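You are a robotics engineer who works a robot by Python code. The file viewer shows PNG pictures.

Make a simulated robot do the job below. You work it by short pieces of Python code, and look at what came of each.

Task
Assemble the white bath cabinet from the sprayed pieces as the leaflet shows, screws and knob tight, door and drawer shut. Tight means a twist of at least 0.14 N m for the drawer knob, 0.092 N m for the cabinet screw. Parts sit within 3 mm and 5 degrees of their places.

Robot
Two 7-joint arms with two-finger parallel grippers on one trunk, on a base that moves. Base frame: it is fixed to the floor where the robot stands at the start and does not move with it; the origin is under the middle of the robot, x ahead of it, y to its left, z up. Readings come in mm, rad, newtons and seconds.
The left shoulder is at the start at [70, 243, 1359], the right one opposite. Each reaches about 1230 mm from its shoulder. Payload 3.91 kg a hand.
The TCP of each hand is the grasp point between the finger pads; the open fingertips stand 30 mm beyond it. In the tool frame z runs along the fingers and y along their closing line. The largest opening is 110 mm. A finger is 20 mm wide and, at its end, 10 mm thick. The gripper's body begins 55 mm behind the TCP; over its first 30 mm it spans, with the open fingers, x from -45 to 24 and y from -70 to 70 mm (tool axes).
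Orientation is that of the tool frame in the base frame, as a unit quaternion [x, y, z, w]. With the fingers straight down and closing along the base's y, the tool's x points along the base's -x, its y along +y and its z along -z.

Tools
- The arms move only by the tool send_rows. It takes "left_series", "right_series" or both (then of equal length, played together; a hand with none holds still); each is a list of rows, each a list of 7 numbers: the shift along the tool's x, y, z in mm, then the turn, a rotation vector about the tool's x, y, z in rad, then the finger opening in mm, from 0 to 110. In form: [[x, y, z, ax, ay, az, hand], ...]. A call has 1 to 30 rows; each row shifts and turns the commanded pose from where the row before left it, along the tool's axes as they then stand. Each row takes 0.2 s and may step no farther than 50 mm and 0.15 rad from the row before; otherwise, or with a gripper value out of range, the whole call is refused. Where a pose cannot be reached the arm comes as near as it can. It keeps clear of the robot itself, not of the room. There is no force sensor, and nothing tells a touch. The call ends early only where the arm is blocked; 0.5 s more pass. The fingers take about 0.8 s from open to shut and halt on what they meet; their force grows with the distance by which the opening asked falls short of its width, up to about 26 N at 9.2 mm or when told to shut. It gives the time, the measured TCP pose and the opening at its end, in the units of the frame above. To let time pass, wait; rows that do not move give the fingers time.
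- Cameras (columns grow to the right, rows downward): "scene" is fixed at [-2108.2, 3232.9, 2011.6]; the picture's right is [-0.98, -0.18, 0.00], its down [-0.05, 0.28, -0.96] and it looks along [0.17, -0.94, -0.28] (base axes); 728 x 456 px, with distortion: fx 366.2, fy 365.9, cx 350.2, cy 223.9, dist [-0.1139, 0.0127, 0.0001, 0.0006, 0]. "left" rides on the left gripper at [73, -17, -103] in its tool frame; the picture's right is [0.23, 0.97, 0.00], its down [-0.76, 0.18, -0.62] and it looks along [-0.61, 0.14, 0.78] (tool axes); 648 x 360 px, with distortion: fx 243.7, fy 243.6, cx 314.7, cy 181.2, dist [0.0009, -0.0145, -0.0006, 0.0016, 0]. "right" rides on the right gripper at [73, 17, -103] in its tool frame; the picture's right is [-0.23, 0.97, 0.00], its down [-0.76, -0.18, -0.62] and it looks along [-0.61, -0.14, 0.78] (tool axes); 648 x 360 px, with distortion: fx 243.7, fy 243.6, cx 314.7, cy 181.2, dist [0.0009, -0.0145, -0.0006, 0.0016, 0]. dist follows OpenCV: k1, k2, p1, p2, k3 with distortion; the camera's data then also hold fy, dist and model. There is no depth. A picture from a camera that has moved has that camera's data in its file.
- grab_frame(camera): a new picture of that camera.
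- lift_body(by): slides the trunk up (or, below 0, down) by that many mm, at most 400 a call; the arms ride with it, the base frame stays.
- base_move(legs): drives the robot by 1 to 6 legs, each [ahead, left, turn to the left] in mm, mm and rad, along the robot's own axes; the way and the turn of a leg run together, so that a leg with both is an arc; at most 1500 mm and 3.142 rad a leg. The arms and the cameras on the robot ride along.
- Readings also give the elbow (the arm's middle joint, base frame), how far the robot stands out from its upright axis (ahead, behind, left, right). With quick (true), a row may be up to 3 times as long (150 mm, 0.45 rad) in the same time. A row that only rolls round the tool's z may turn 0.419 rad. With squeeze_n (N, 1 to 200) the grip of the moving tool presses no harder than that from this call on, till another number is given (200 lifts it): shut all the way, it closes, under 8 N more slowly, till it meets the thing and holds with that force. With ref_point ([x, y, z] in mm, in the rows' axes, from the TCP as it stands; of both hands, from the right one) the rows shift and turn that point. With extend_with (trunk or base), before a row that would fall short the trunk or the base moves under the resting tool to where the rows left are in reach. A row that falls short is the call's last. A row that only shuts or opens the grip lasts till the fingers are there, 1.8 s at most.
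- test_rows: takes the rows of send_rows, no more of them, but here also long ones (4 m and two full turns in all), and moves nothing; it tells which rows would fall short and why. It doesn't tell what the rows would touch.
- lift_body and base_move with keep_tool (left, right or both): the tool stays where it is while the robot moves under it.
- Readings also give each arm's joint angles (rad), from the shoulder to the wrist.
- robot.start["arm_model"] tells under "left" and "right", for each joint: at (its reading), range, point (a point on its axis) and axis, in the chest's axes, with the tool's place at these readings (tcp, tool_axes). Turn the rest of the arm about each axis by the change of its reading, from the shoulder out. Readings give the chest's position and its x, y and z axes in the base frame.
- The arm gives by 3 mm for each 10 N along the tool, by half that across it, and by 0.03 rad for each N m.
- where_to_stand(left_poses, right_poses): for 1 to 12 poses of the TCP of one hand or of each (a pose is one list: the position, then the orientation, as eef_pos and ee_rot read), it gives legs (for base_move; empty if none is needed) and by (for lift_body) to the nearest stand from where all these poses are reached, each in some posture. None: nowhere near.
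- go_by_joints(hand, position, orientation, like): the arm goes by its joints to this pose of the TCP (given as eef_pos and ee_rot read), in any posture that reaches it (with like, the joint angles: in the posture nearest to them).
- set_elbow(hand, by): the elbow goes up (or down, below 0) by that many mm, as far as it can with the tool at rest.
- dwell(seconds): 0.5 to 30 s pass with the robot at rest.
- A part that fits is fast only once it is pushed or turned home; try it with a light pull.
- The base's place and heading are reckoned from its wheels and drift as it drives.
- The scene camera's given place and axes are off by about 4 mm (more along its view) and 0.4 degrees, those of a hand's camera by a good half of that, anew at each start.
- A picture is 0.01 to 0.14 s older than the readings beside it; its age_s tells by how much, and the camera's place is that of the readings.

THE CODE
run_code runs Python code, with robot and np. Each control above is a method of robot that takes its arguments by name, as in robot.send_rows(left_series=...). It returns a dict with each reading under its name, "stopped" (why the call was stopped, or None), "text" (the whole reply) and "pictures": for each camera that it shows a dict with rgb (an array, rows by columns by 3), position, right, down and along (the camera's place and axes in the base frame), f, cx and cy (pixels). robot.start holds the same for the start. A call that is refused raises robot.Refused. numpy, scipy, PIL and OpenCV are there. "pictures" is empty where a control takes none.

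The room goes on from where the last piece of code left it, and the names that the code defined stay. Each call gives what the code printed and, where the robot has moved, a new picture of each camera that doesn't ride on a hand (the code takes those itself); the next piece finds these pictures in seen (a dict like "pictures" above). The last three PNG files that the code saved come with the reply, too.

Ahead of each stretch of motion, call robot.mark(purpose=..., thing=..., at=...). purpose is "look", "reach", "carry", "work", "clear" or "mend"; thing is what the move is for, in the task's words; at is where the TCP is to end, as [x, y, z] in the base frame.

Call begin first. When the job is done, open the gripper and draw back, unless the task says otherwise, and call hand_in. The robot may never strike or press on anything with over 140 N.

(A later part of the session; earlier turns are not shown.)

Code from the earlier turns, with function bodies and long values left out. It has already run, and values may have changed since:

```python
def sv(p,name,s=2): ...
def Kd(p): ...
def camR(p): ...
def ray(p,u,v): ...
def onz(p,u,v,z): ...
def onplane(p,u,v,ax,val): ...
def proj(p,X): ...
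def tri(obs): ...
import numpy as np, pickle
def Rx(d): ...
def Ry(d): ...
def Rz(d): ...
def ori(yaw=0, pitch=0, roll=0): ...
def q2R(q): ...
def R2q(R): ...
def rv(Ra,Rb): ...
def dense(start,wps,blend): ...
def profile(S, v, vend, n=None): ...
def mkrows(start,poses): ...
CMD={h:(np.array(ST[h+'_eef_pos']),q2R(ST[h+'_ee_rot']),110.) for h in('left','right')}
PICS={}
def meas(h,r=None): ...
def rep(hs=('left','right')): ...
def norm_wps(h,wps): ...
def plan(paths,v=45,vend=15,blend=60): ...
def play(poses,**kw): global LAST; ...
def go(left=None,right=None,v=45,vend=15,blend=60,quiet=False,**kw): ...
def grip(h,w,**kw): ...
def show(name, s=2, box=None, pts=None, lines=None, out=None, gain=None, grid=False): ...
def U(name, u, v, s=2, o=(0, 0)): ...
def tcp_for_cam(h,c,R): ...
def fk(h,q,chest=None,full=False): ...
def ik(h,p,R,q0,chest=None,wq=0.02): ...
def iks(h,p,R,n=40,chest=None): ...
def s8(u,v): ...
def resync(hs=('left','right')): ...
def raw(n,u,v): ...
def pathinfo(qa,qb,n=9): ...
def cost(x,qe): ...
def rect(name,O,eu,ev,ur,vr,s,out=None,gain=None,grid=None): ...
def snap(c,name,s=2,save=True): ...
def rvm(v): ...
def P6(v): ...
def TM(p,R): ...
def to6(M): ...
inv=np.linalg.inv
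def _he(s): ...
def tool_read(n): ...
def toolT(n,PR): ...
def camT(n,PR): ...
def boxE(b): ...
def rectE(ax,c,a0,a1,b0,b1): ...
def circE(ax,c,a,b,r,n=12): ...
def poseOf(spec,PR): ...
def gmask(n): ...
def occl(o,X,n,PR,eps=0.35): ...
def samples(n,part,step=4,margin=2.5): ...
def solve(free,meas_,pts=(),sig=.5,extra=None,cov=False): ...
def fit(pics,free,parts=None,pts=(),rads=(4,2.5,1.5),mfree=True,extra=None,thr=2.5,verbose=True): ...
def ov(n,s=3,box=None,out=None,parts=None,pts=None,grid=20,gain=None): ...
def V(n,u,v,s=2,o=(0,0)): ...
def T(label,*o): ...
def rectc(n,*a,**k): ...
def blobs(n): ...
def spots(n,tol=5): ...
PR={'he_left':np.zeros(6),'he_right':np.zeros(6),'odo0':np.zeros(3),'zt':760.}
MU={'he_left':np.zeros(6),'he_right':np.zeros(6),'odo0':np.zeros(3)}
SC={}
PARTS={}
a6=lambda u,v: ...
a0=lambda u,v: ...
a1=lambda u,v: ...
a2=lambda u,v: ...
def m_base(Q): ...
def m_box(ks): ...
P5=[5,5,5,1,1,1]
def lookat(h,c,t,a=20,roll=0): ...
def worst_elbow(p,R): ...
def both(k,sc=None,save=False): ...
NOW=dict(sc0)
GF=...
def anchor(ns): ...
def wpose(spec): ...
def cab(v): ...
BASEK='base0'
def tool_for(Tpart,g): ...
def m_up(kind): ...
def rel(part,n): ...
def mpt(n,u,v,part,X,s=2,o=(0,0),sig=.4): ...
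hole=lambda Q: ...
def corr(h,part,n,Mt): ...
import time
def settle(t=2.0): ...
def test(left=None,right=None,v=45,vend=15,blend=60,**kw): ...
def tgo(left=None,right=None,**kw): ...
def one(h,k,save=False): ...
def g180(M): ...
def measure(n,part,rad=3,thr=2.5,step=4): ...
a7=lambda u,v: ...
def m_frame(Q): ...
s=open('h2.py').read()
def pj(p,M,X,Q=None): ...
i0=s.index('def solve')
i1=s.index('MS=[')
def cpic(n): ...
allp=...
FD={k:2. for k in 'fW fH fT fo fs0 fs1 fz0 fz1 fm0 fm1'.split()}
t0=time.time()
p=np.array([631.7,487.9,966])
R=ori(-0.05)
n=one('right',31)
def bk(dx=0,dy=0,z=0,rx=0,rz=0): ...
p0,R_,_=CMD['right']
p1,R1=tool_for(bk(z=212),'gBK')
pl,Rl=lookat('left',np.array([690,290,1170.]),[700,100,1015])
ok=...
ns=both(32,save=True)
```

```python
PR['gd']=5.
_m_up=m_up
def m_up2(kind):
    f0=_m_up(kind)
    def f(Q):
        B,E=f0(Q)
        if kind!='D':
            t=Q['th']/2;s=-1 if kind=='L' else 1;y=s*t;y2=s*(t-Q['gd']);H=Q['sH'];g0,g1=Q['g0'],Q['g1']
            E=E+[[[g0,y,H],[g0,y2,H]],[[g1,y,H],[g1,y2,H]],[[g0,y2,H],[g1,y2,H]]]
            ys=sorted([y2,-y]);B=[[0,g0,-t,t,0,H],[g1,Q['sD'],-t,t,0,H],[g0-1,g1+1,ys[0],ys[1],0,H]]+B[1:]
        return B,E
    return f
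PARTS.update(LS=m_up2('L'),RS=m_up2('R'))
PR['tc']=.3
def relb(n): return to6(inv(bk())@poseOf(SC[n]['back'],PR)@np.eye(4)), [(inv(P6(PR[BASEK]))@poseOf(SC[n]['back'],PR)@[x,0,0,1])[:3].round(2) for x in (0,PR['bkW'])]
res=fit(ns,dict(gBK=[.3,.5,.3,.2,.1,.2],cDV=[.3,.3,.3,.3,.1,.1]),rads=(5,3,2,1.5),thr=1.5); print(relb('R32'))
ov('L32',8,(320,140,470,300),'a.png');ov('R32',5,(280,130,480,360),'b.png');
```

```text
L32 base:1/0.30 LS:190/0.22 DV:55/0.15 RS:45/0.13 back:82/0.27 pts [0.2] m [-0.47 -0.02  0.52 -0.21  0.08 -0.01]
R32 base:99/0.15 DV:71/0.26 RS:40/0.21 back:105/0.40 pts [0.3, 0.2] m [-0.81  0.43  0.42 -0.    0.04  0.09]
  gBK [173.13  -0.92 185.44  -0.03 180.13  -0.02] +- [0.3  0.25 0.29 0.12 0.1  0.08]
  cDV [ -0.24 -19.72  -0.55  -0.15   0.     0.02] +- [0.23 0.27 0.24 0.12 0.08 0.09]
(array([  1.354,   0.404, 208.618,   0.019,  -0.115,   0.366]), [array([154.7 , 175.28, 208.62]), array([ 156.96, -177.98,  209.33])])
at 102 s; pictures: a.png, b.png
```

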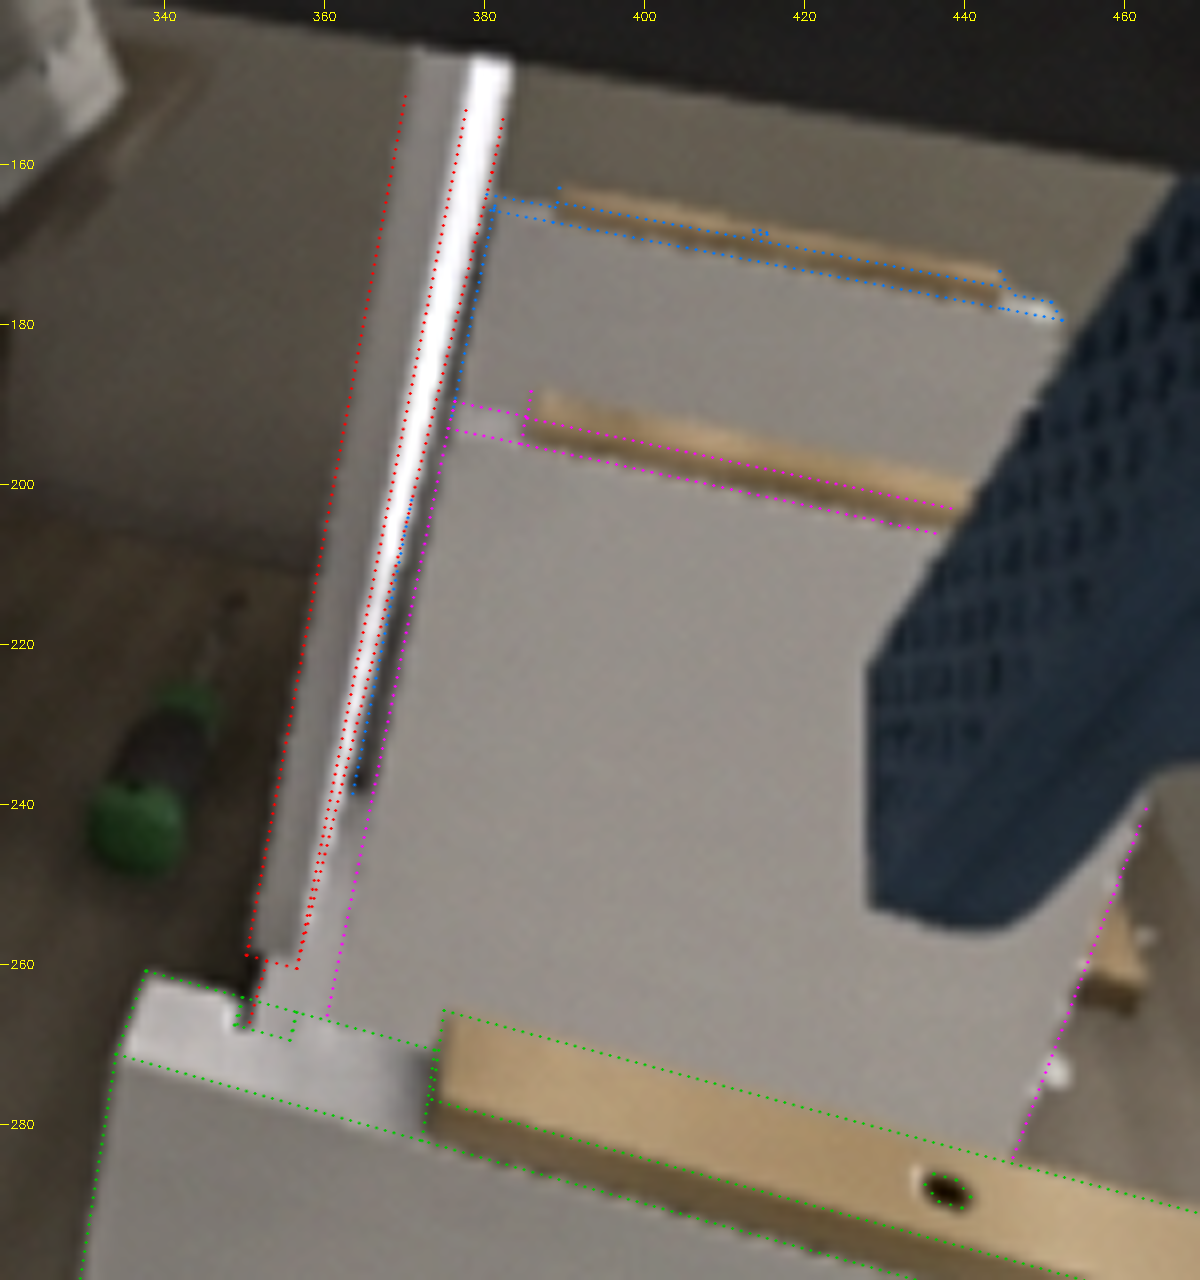

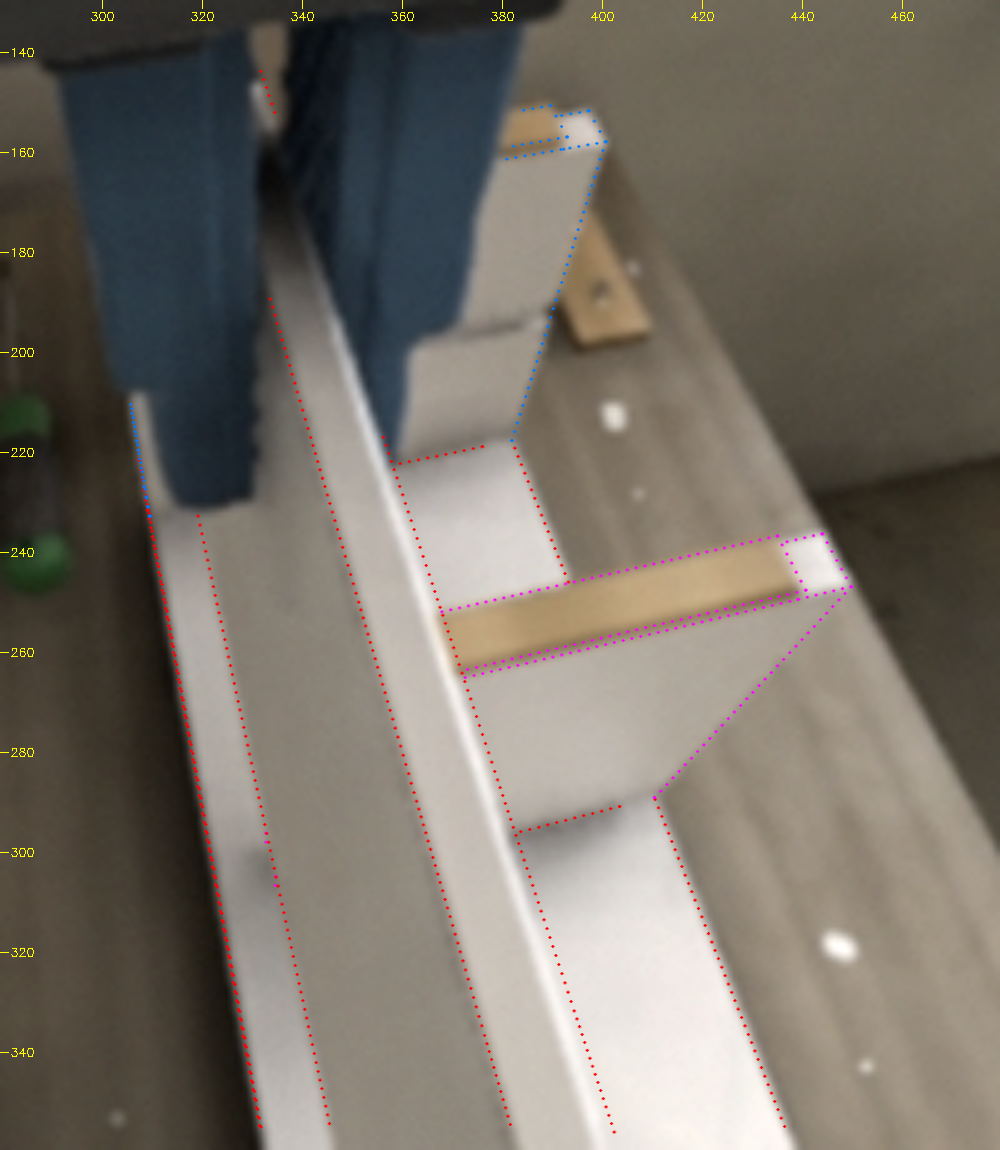

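```python
PR['gBK']=np.array([173.13,0,185.4,0,180.1,0.])
res=fit(['R31']+ns,dict(gBK=[.3,.3,.3,.2,.1,.2],cDV=[.3,.3,.3,.3,.1,.1]),rads=(3,2,1.5,1.5),thr=1.5); print(relb('R32'))
ov('L32',8,(320,140,470,300),'a.png');ov('R32',5,(280,130,480,360),'b.png');
```

```text
R31 LS:3/0.26 shelf:190/0.14 back:104/0.55 door0:81/0.14 top0:151/0.31 frame:214/0.25 pts [0.1] m [ 0.09 -1.08  0.    0.08 -0.07  0.05]
L32 base:1/0.33 LS:190/0.23 DV:55/0.15 RS:45/0.13 back:82/0.30 pts [0.2] m [-0.48  0.02  0.52 -0.2   0.08 -0.  ]
R32 base:99/0.12 DV:77/0.35 RS:40/0.24 back:113/0.83 pts [0.2, 0.2] m [-0.58  0.19  0.33 -0.03  0.06  0.03]
  gBK [173.11  -0.47 185.66  -0.19 180.17  -0.07] +- [0.3  0.19 0.29 0.1  0.1  0.06]
  cDV [ -0.22 -19.96  -0.34  -0.34  -0.     0.02] +- [0.23 0.25 0.24 0.12 0.08 0.09]
(array([  1.081,   0.514, 208.563,   0.074,  -0.054,   0.317]), [array([154.81, 175.55, 208.56]), array([ 156.77, -177.71,  208.9 ])])
at 102 s; pictures: a.png, b.png
```

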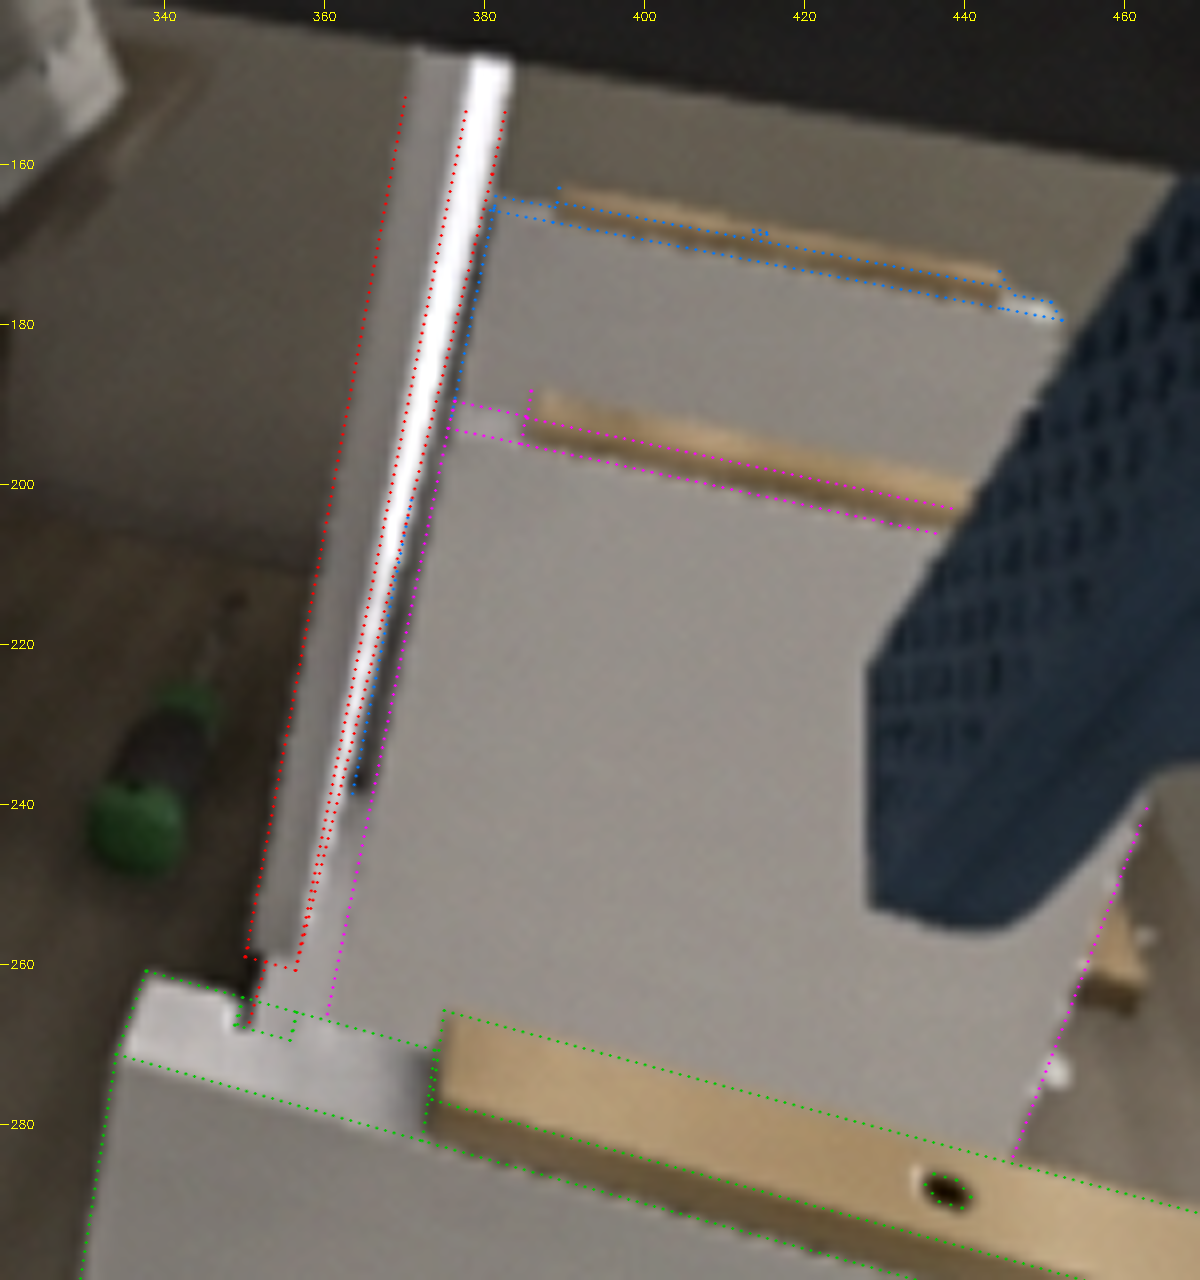

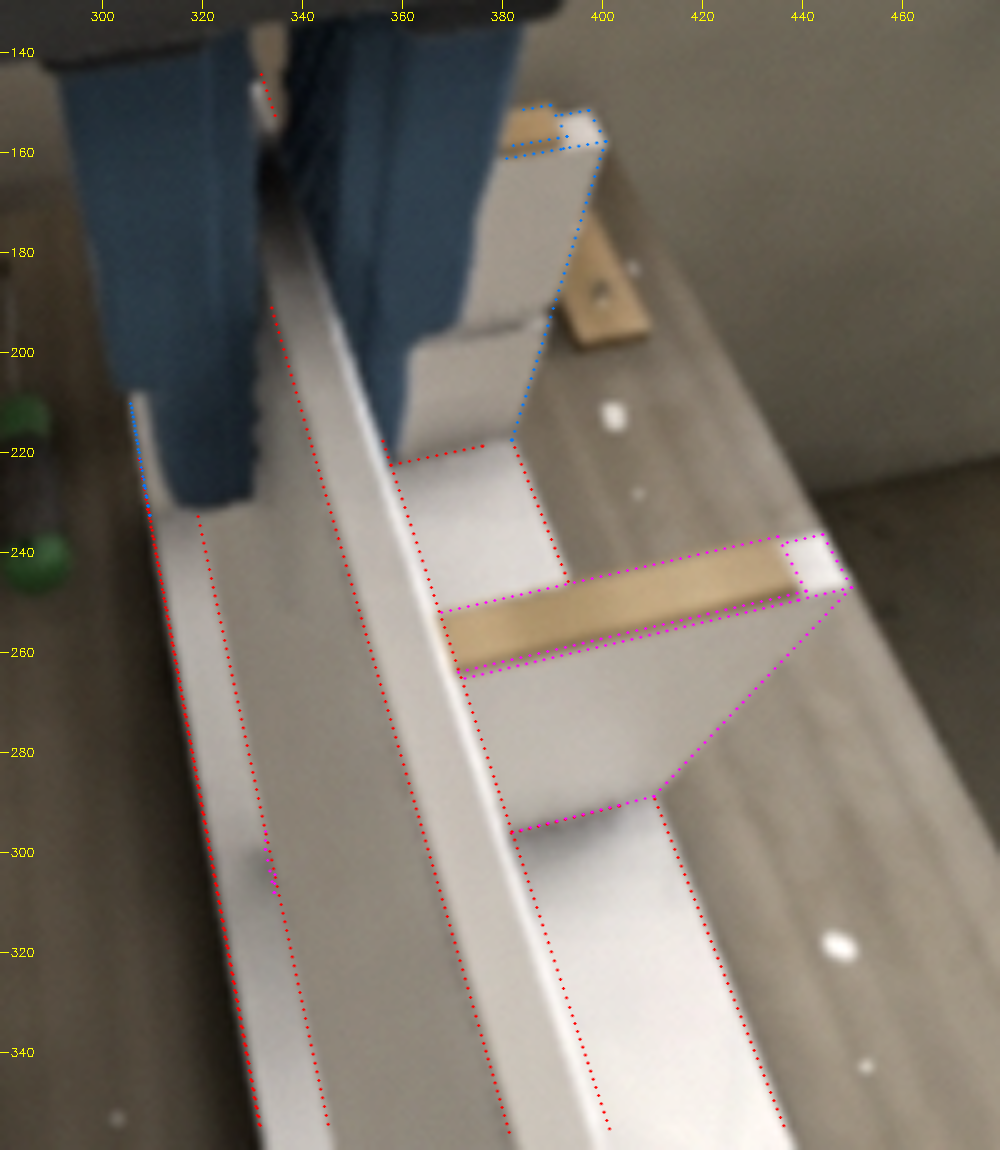

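```python
p,R=corr('right','back','R32',bk(dy=1.8,z=205.5,rx=1))
robot.mark(purpose='work',thing='back panel',at=(p-[0,0,205]).tolist())
go(right=[(p,R)],v=4,vend=2)
def mb(k):
    settle(); ns=both(k); fit(ns,dict(gBK=[.1,.1,.2,.05,.05,.03]),rads=(5,3,2,1.5),thr=1.5); print(relb(ns[1])); ov(ns[0],8,(320,140,470,300),'a.png'); return ns
ns=mb(33)
```

```text
right pos [ 703.5  -69.9 1207. ] err [ 3.8 -0.2 -1.5] rot err deg [0.18 0.06 0.17] w 5.8 j [1.691, 1.002, -1.883, 1.527, 1.655, -1.347, 2.075] elb [241.3, -267.4, 1510.3]
t 103.2 stopped None trunk [-926.0, 14.0] base [-145.8, 407.0, -0.002]
L33 base:1/0.22 LS:188/0.22 DV:54/0.20 RS:42/0.14 back:83/0.30 pts [0.2] m [-0.44 -0.13  0.36 -0.21  0.07  0.01]
R33 base:103/0.15 DV:74/0.33 RS:35/0.24 back:116/0.45 pts [0.1, 0.2] m [-1.57 -0.02 -0.14 -0.08 -0.02 -0.06]
  gBK [173.1   -0.56 185.62  -0.21 180.17  -0.09] +- [0.1  0.08 0.19 0.04 0.05 0.03]
(array([ -2.854,   0.987, 210.059,   0.052,   1.237,  -0.193]), [array([155.29, 179.49, 210.06]), array([ 154.1 , -173.7 ,  202.43])])
at 103 s; pictures: scene, a.png
```

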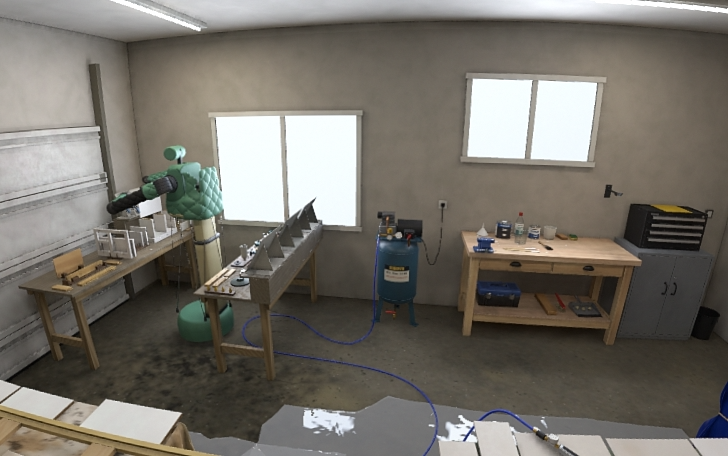

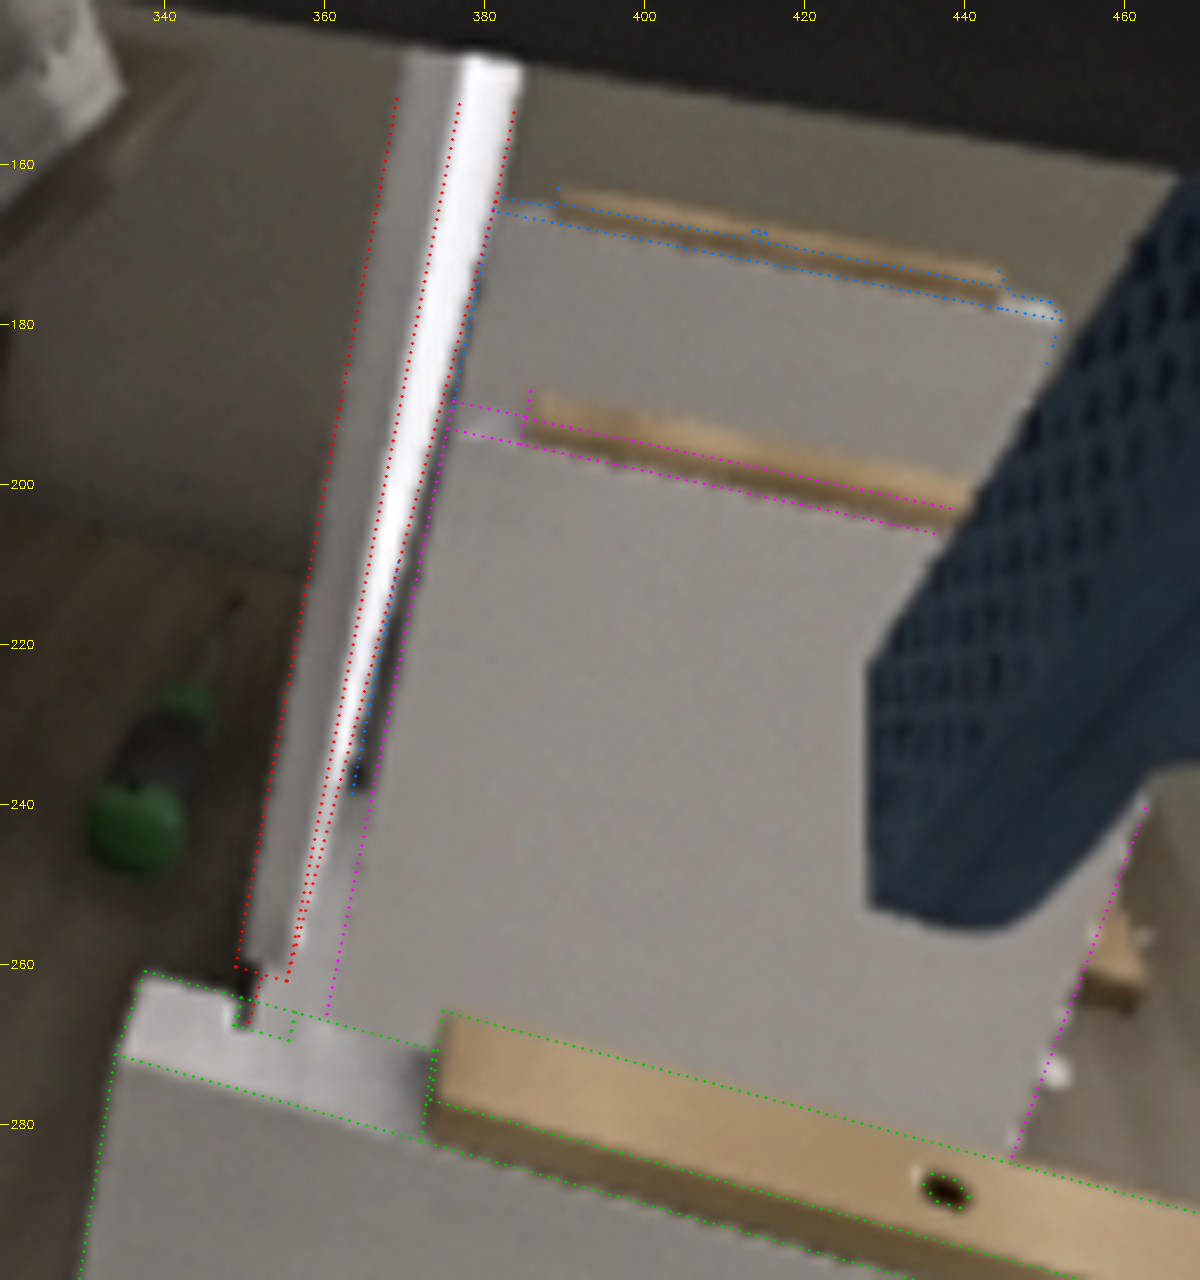

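```python
p,R,_=CMD['right']
play({'right':[(p+[0,-.4,-1.5],R,0),(p+[0,-.8,-3.3],R,0),(p+[0,-1.2,-5.5],R,0)]});rep(['right'])
ns=mb(34)
```

```text
right pos [ 701.3  -69.  1200.5] err [ 1.6  1.9 -2.5] rot err deg [0.18 0.06 0.17] w 5.8 j [1.684, 1.002, -1.883, 1.527, 1.651, -1.342, 2.077] elb [239.2, -270.8, 1506.6]
t 104.1 stopped None trunk [-926.0, 14.0] base [-145.8, 407.0, -0.002]
L34 LS:182/0.20 DV:51/0.19 RS:42/0.15 back:87/0.30 pts [0.2] m [-0.37 -0.04  0.32 -0.2   0.06  0.  ]
R34 base:103/0.15 DV:77/0.35 RS:34/0.19 back:114/0.35 pts [0.2, 0.2] m [ 0.81  0.62 -0.35 -0.06  0.08  0.04]
  gBK [173.09  -0.59 185.61  -0.2  180.17  -0.1 ] +- [0.1  0.08 0.19 0.04 0.05 0.03]
(array([ -2.729,   0.413, 204.592,   0.06 ,   1.209,  -0.147]), [array([154.71, 179.36, 204.59]), array([ 153.81, -173.83,  197.14])])
at 104 s; pictures: scene, a.png
```

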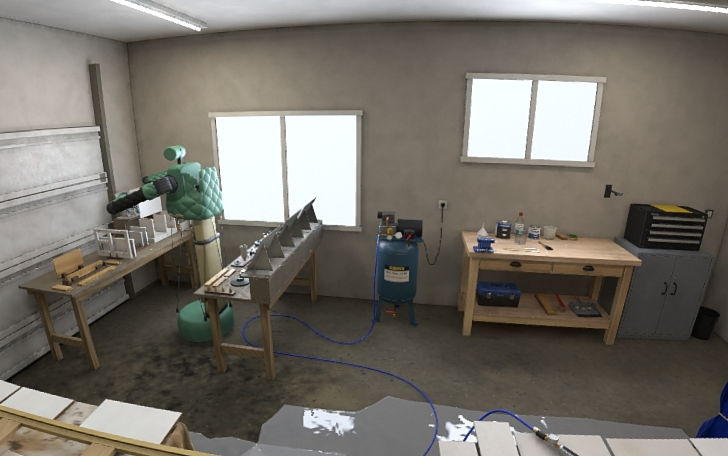

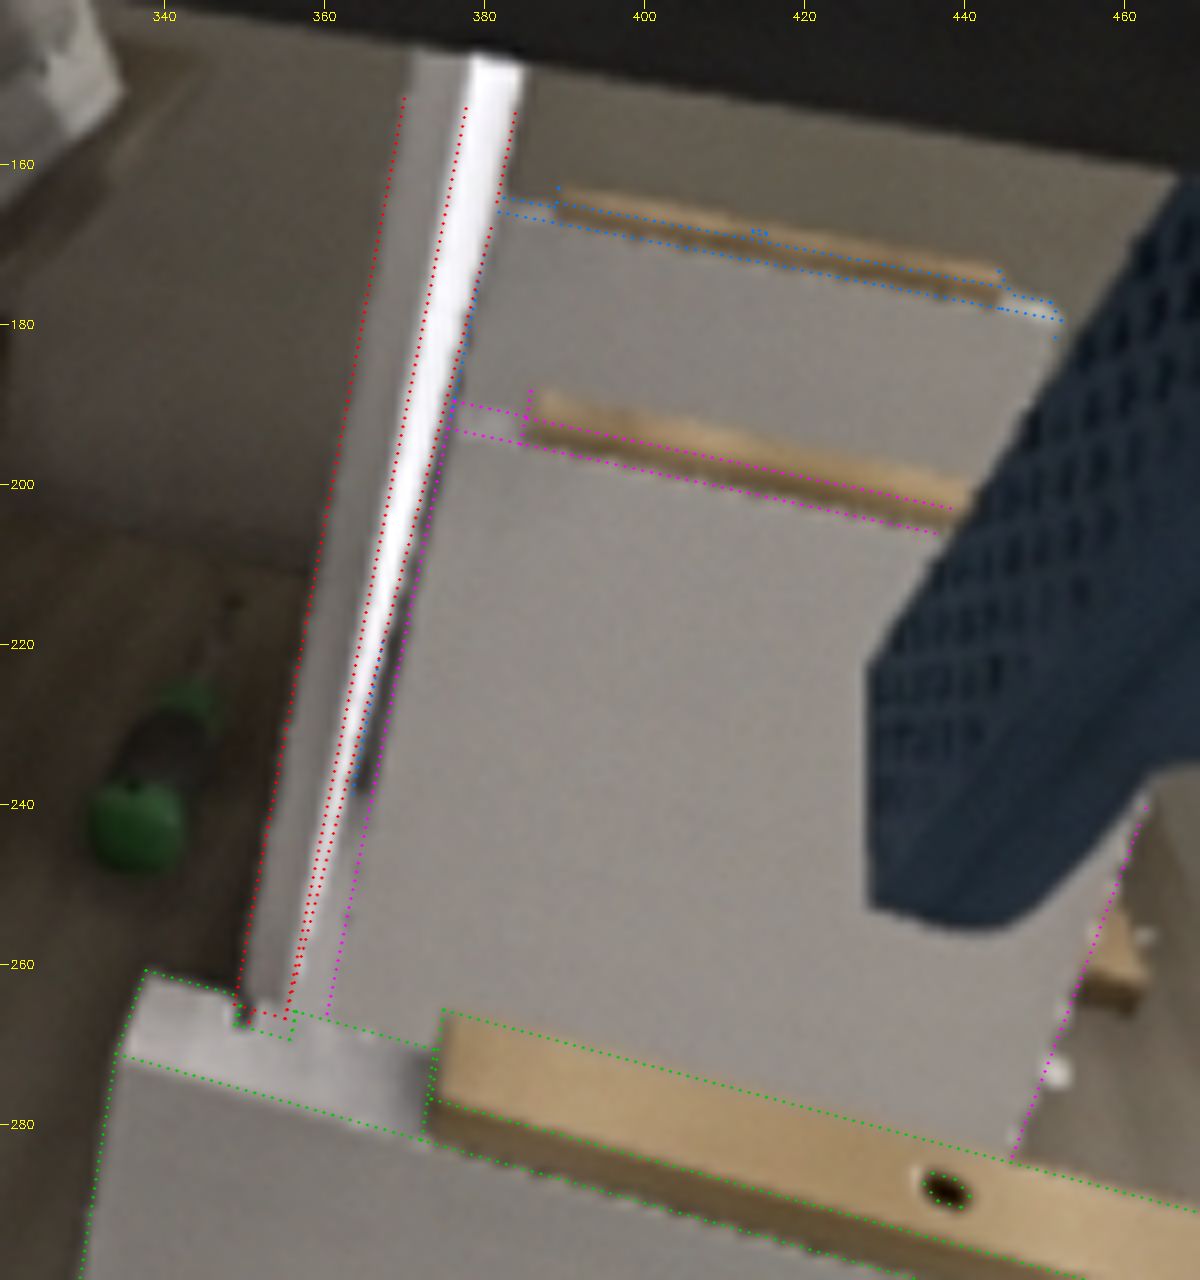

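```python
p,R,_=CMD['right']
play({'right':[(p+[0,-1.2,-.7],R,0),(p+[0,-2.4,-1.4],R,0),(p+[0,-3.6,-2.2],R,0)]});rep(['right'])
ns=mb(35)
```

```text
right pos [ 701.5  -71.7 1199.4] err [ 1.8  2.8 -1.4] rot err deg [ 0.1  -0.02  0.17] w 5.8 j [1.682, 1.005, -1.883, 1.525, 1.649, -1.34, 2.072] elb [240.3, -270.6, 1503.2]
t 105.1 stopped None trunk [-926.0, 14.0] base [-145.8, 407.0, -0.002]
L35 LS:186/0.20 DV:49/0.16 RS:43/0.20 back:87/0.32 pts [0.3] m [-0.39 -0.07  0.48 -0.18  0.08 -0.01]
R35 base:104/0.14 DV:77/0.32 RS:35/0.25 back:112/0.30 pts [0.2, 0.3] m [-0.88 -0.07  0.56 -0.1   0.1   0.  ]
  gBK [173.08  -0.61 185.57  -0.19 180.17  -0.11] +- [0.1  0.08 0.19 0.04 0.05 0.03]
(array([  0.276,   0.209, 202.786,   0.109,   1.251,  -0.146]), [array([154.51, 176.36, 202.79]), array([ 153.62, -176.83,  195.07])])
at 105 s; pictures: scene, a.png
```

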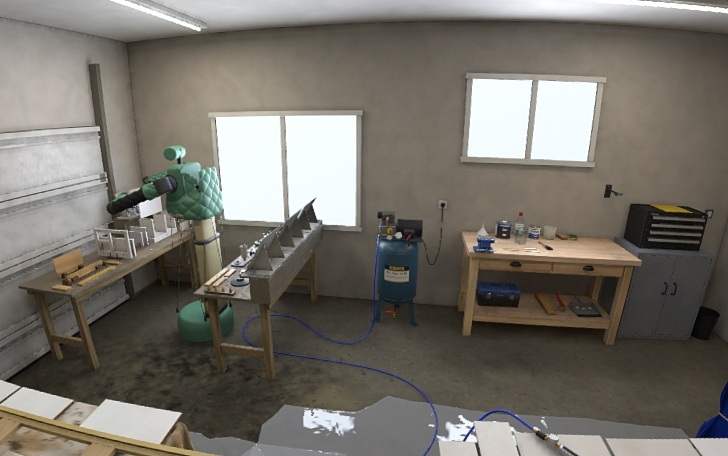

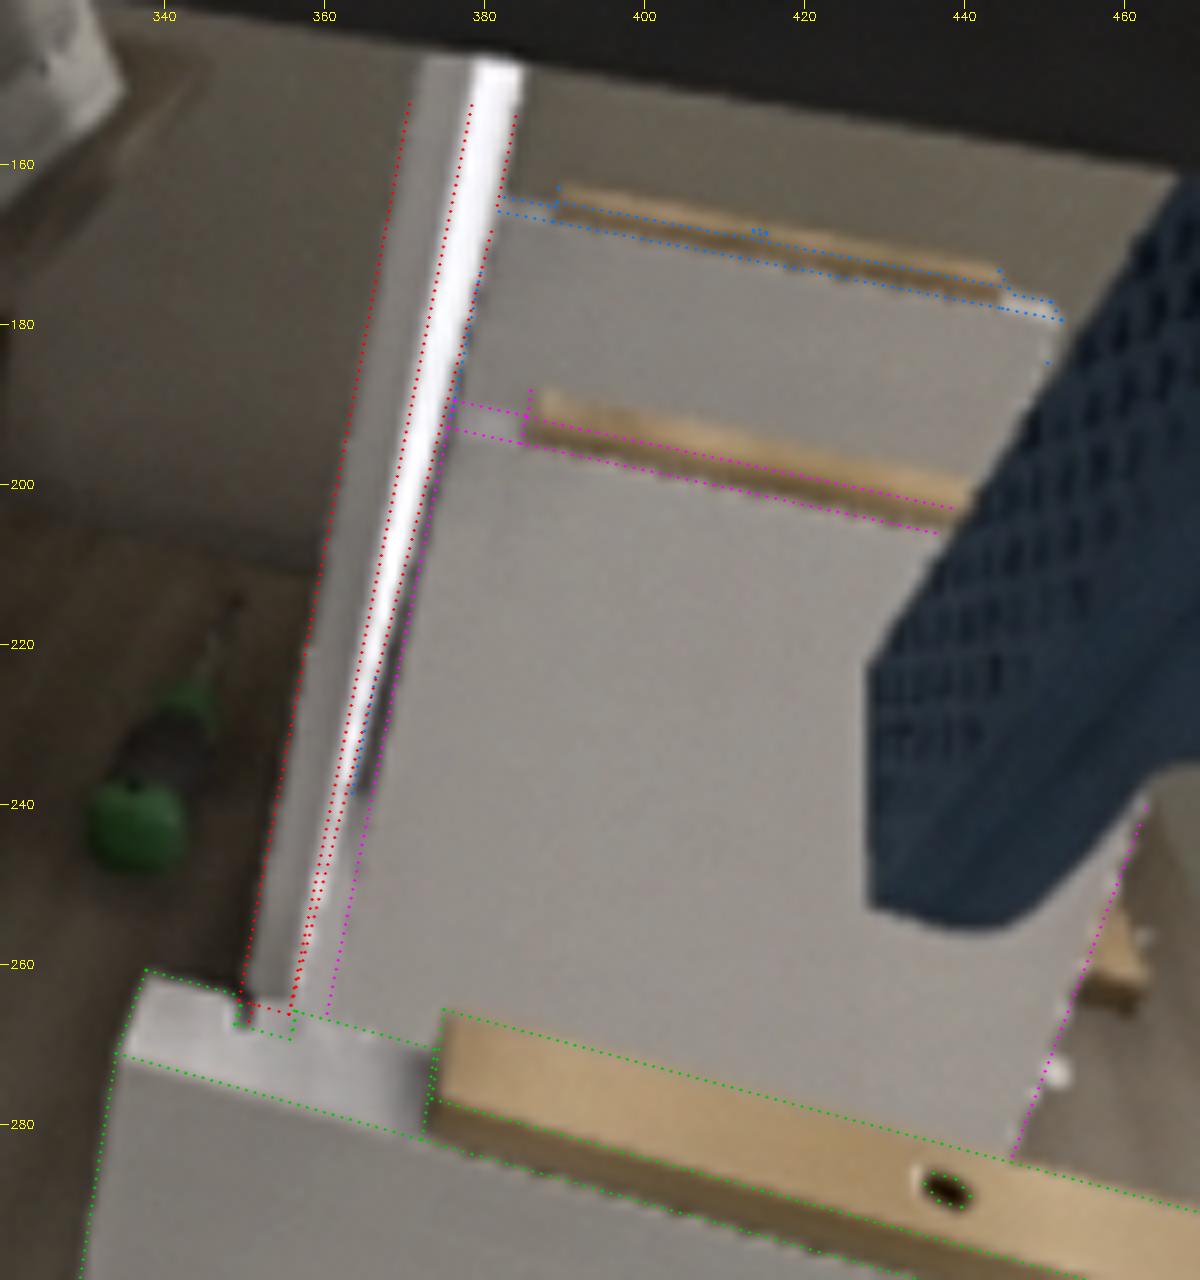

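```python
def about(h,pt,Rw,sh=(0,0,0),base=None):
    p,R,w=base or CMD[h]; pt=np.array(pt,float); return (pt+Rw@(p-pt)+np.array(sh,float),Rw@R,w)
pt=(P6(PR['base0'])@[154,-176.8,195,1])[:3]
play({'right':[about('right',pt,Rx(-1.1*t),[0,-.3*t,-4*t]) for t in (.2,.4,.6,.8,1)]});rep(['right'])
ns=mb(36)
```

```text
right pos [ 702.6  -69.  1191. ] err [ 2.9  2.1 -2.4] rot err deg [0.47 0.07 0.33] w 5.8 j [1.674, 0.998, -1.887, 1.525, 1.634, -1.335, 2.082] elb [241.7, -271.1, 1502.6]
t 106.4 stopped None trunk [-926.0, 14.0] base [-145.8, 407.0, -0.002]
L36 LS:181/0.21 DV:50/0.17 RS:42/0.14 back:89/0.31 pts [0.2] m [-0.45 -0.07  0.44 -0.2   0.08  0.03]
R36 base:104/0.12 DV:82/0.35 RS:38/0.26 back:111/0.31 pts [0.1, 0.3] m [ 0.22 -0.42  1.39 -0.12  0.02 -0.  ]
  gBK [173.08  -0.63 185.6   -0.18 180.18  -0.12] +- [0.1  0.08 0.19 0.04 0.05 0.03]
(array([ -0.071,   0.705, 192.737,   0.153,   0.424,  -0.093]), [array([155.  , 176.71, 192.74]), array([ 154.44, -176.55,  190.12])])
at 106 s; pictures: scene, a.png
```

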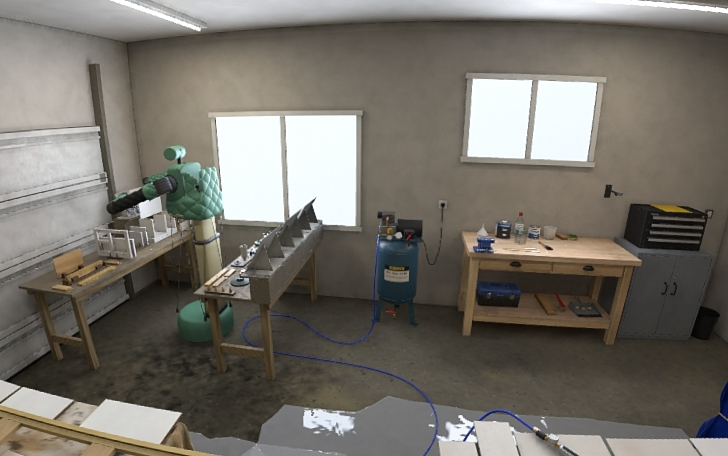

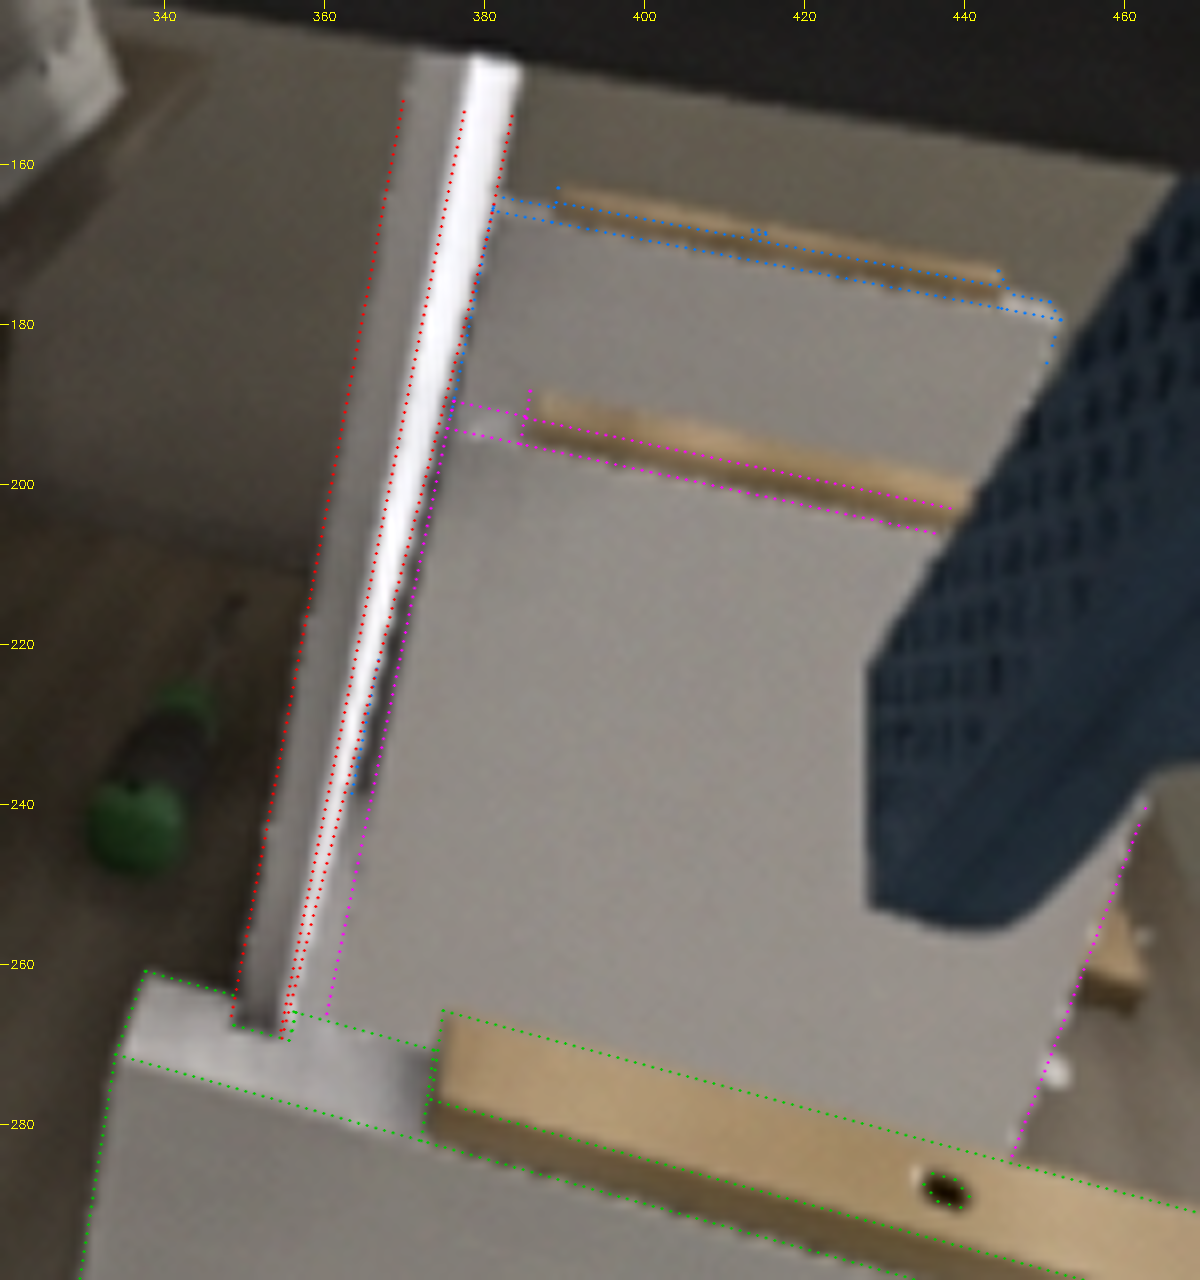

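```python
p,R=corr('right','back','R36',bk(dx=.3,dy=.2,z=188))
go(right=[(p,R),(p-[0,0,110],R)],v=14,vend=6,blend=3)
ns=mb(37)
```

```text
right pos [ 702.2  -69.4 1076.8] err [ 2.2  0.2 -3.2] rot err deg [ 0.33 -0.    0.08] w 5.8 j [1.527, 0.953, -1.908, 1.459, 1.573, -1.192, 2.084] elb [259.9, -255.8, 1461.4]
t 108.8 stopped None trunk [-926.0, 14.0] base [-145.8, 407.0, -0.002]
L37 LS:182/0.21 DV:49/0.18 RS:38/0.12 back:65/0.26 pts [0.3] m [-0.46 -0.09  0.66 -0.19  0.07 -0.01]
R37 base:114/0.26 DV:141/0.56 RS:14/0.35 back:113/0.29 pts [0.3, 0.4, 0.6] m [-0.31  0.79  0.05 -0.1  -0.08  0.08]
  gBK [173.07  -0.61 185.62  -0.16 180.19  -0.11] +- [0.1  0.07 0.18 0.04 0.05 0.03]
(array([-0.276,  0.731, 77.306,  0.174, -0.201, -0.108]), [array([155.03, 176.91,  77.31]), array([ 154.36, -176.36,   78.54])])
at 109 s; pictures: scene, a.png
```

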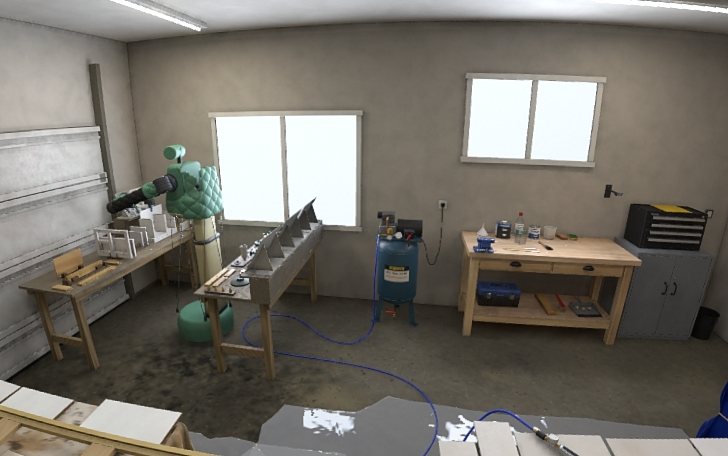

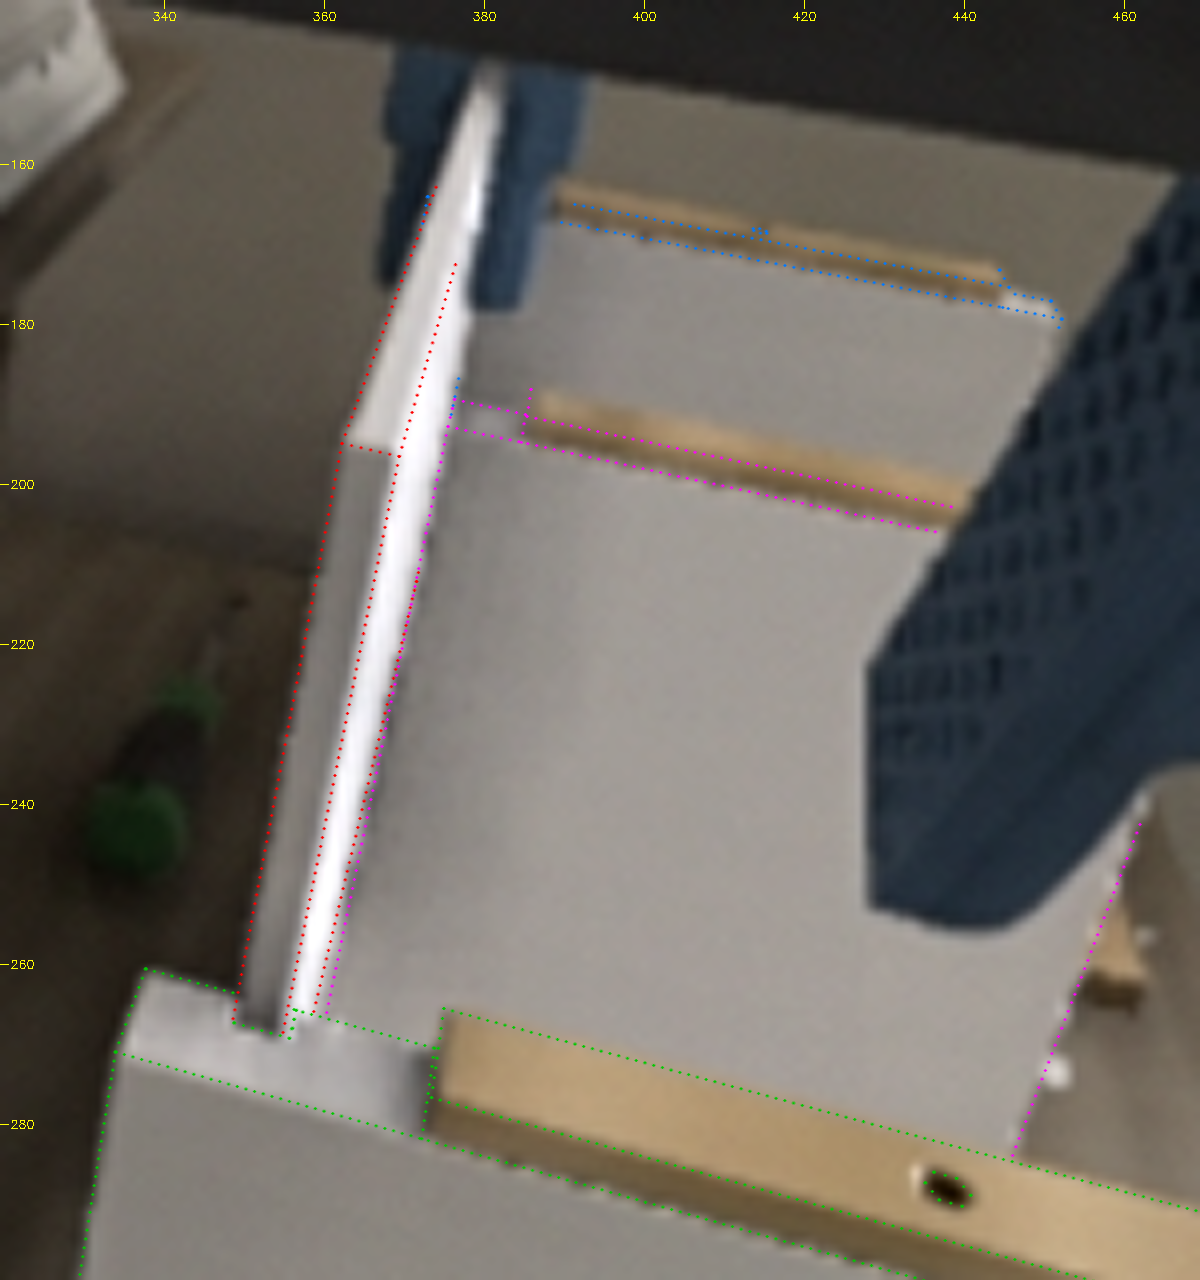

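```python
p,R,_=CMD['right']
go(right=[(p-[0,0,81],R)],v=14,vend=3)
ns=mb(38); show('R38')
```

```text
right pos [702.2 -69.1 999.4] err [2.2 0.5 0.4] rot err deg [ 0.41 -0.08  0.24] w 5.8 j [1.445, 0.911, -1.922, 1.389, 1.564, -1.108, 2.065] elb [277.3, -237.5, 1420.8]
t 110.8 stopped None trunk [-925.0, 15.0] base [-145.8, 407.0, -0.002]
L38 LS:181/0.22 DV:38/0.20 RS:45/0.59 back:39/0.42 pts [0.2] m [-0.43  0.15  0.75 -0.12  0.06  0.  ]
R38 base:123/0.44 DV:111/0.24 back:113/0.37 pts [0.1, 0.4] m [ 0.2  -0.69 -0.77  0.04 -0.23  0.2 ]
  gBK [173.07  -0.58 185.67  -0.14 180.2   -0.11] +- [0.1  0.08 0.19 0.04 0.05 0.03]
(array([-0.222,  0.733, -0.575, -0.026, -0.116, -0.113]), [array([155.03, 176.86,  -0.58]), array([ 154.33, -176.41,    0.14])])
at 111 s; pictures: scene, a.png, R38.png
```

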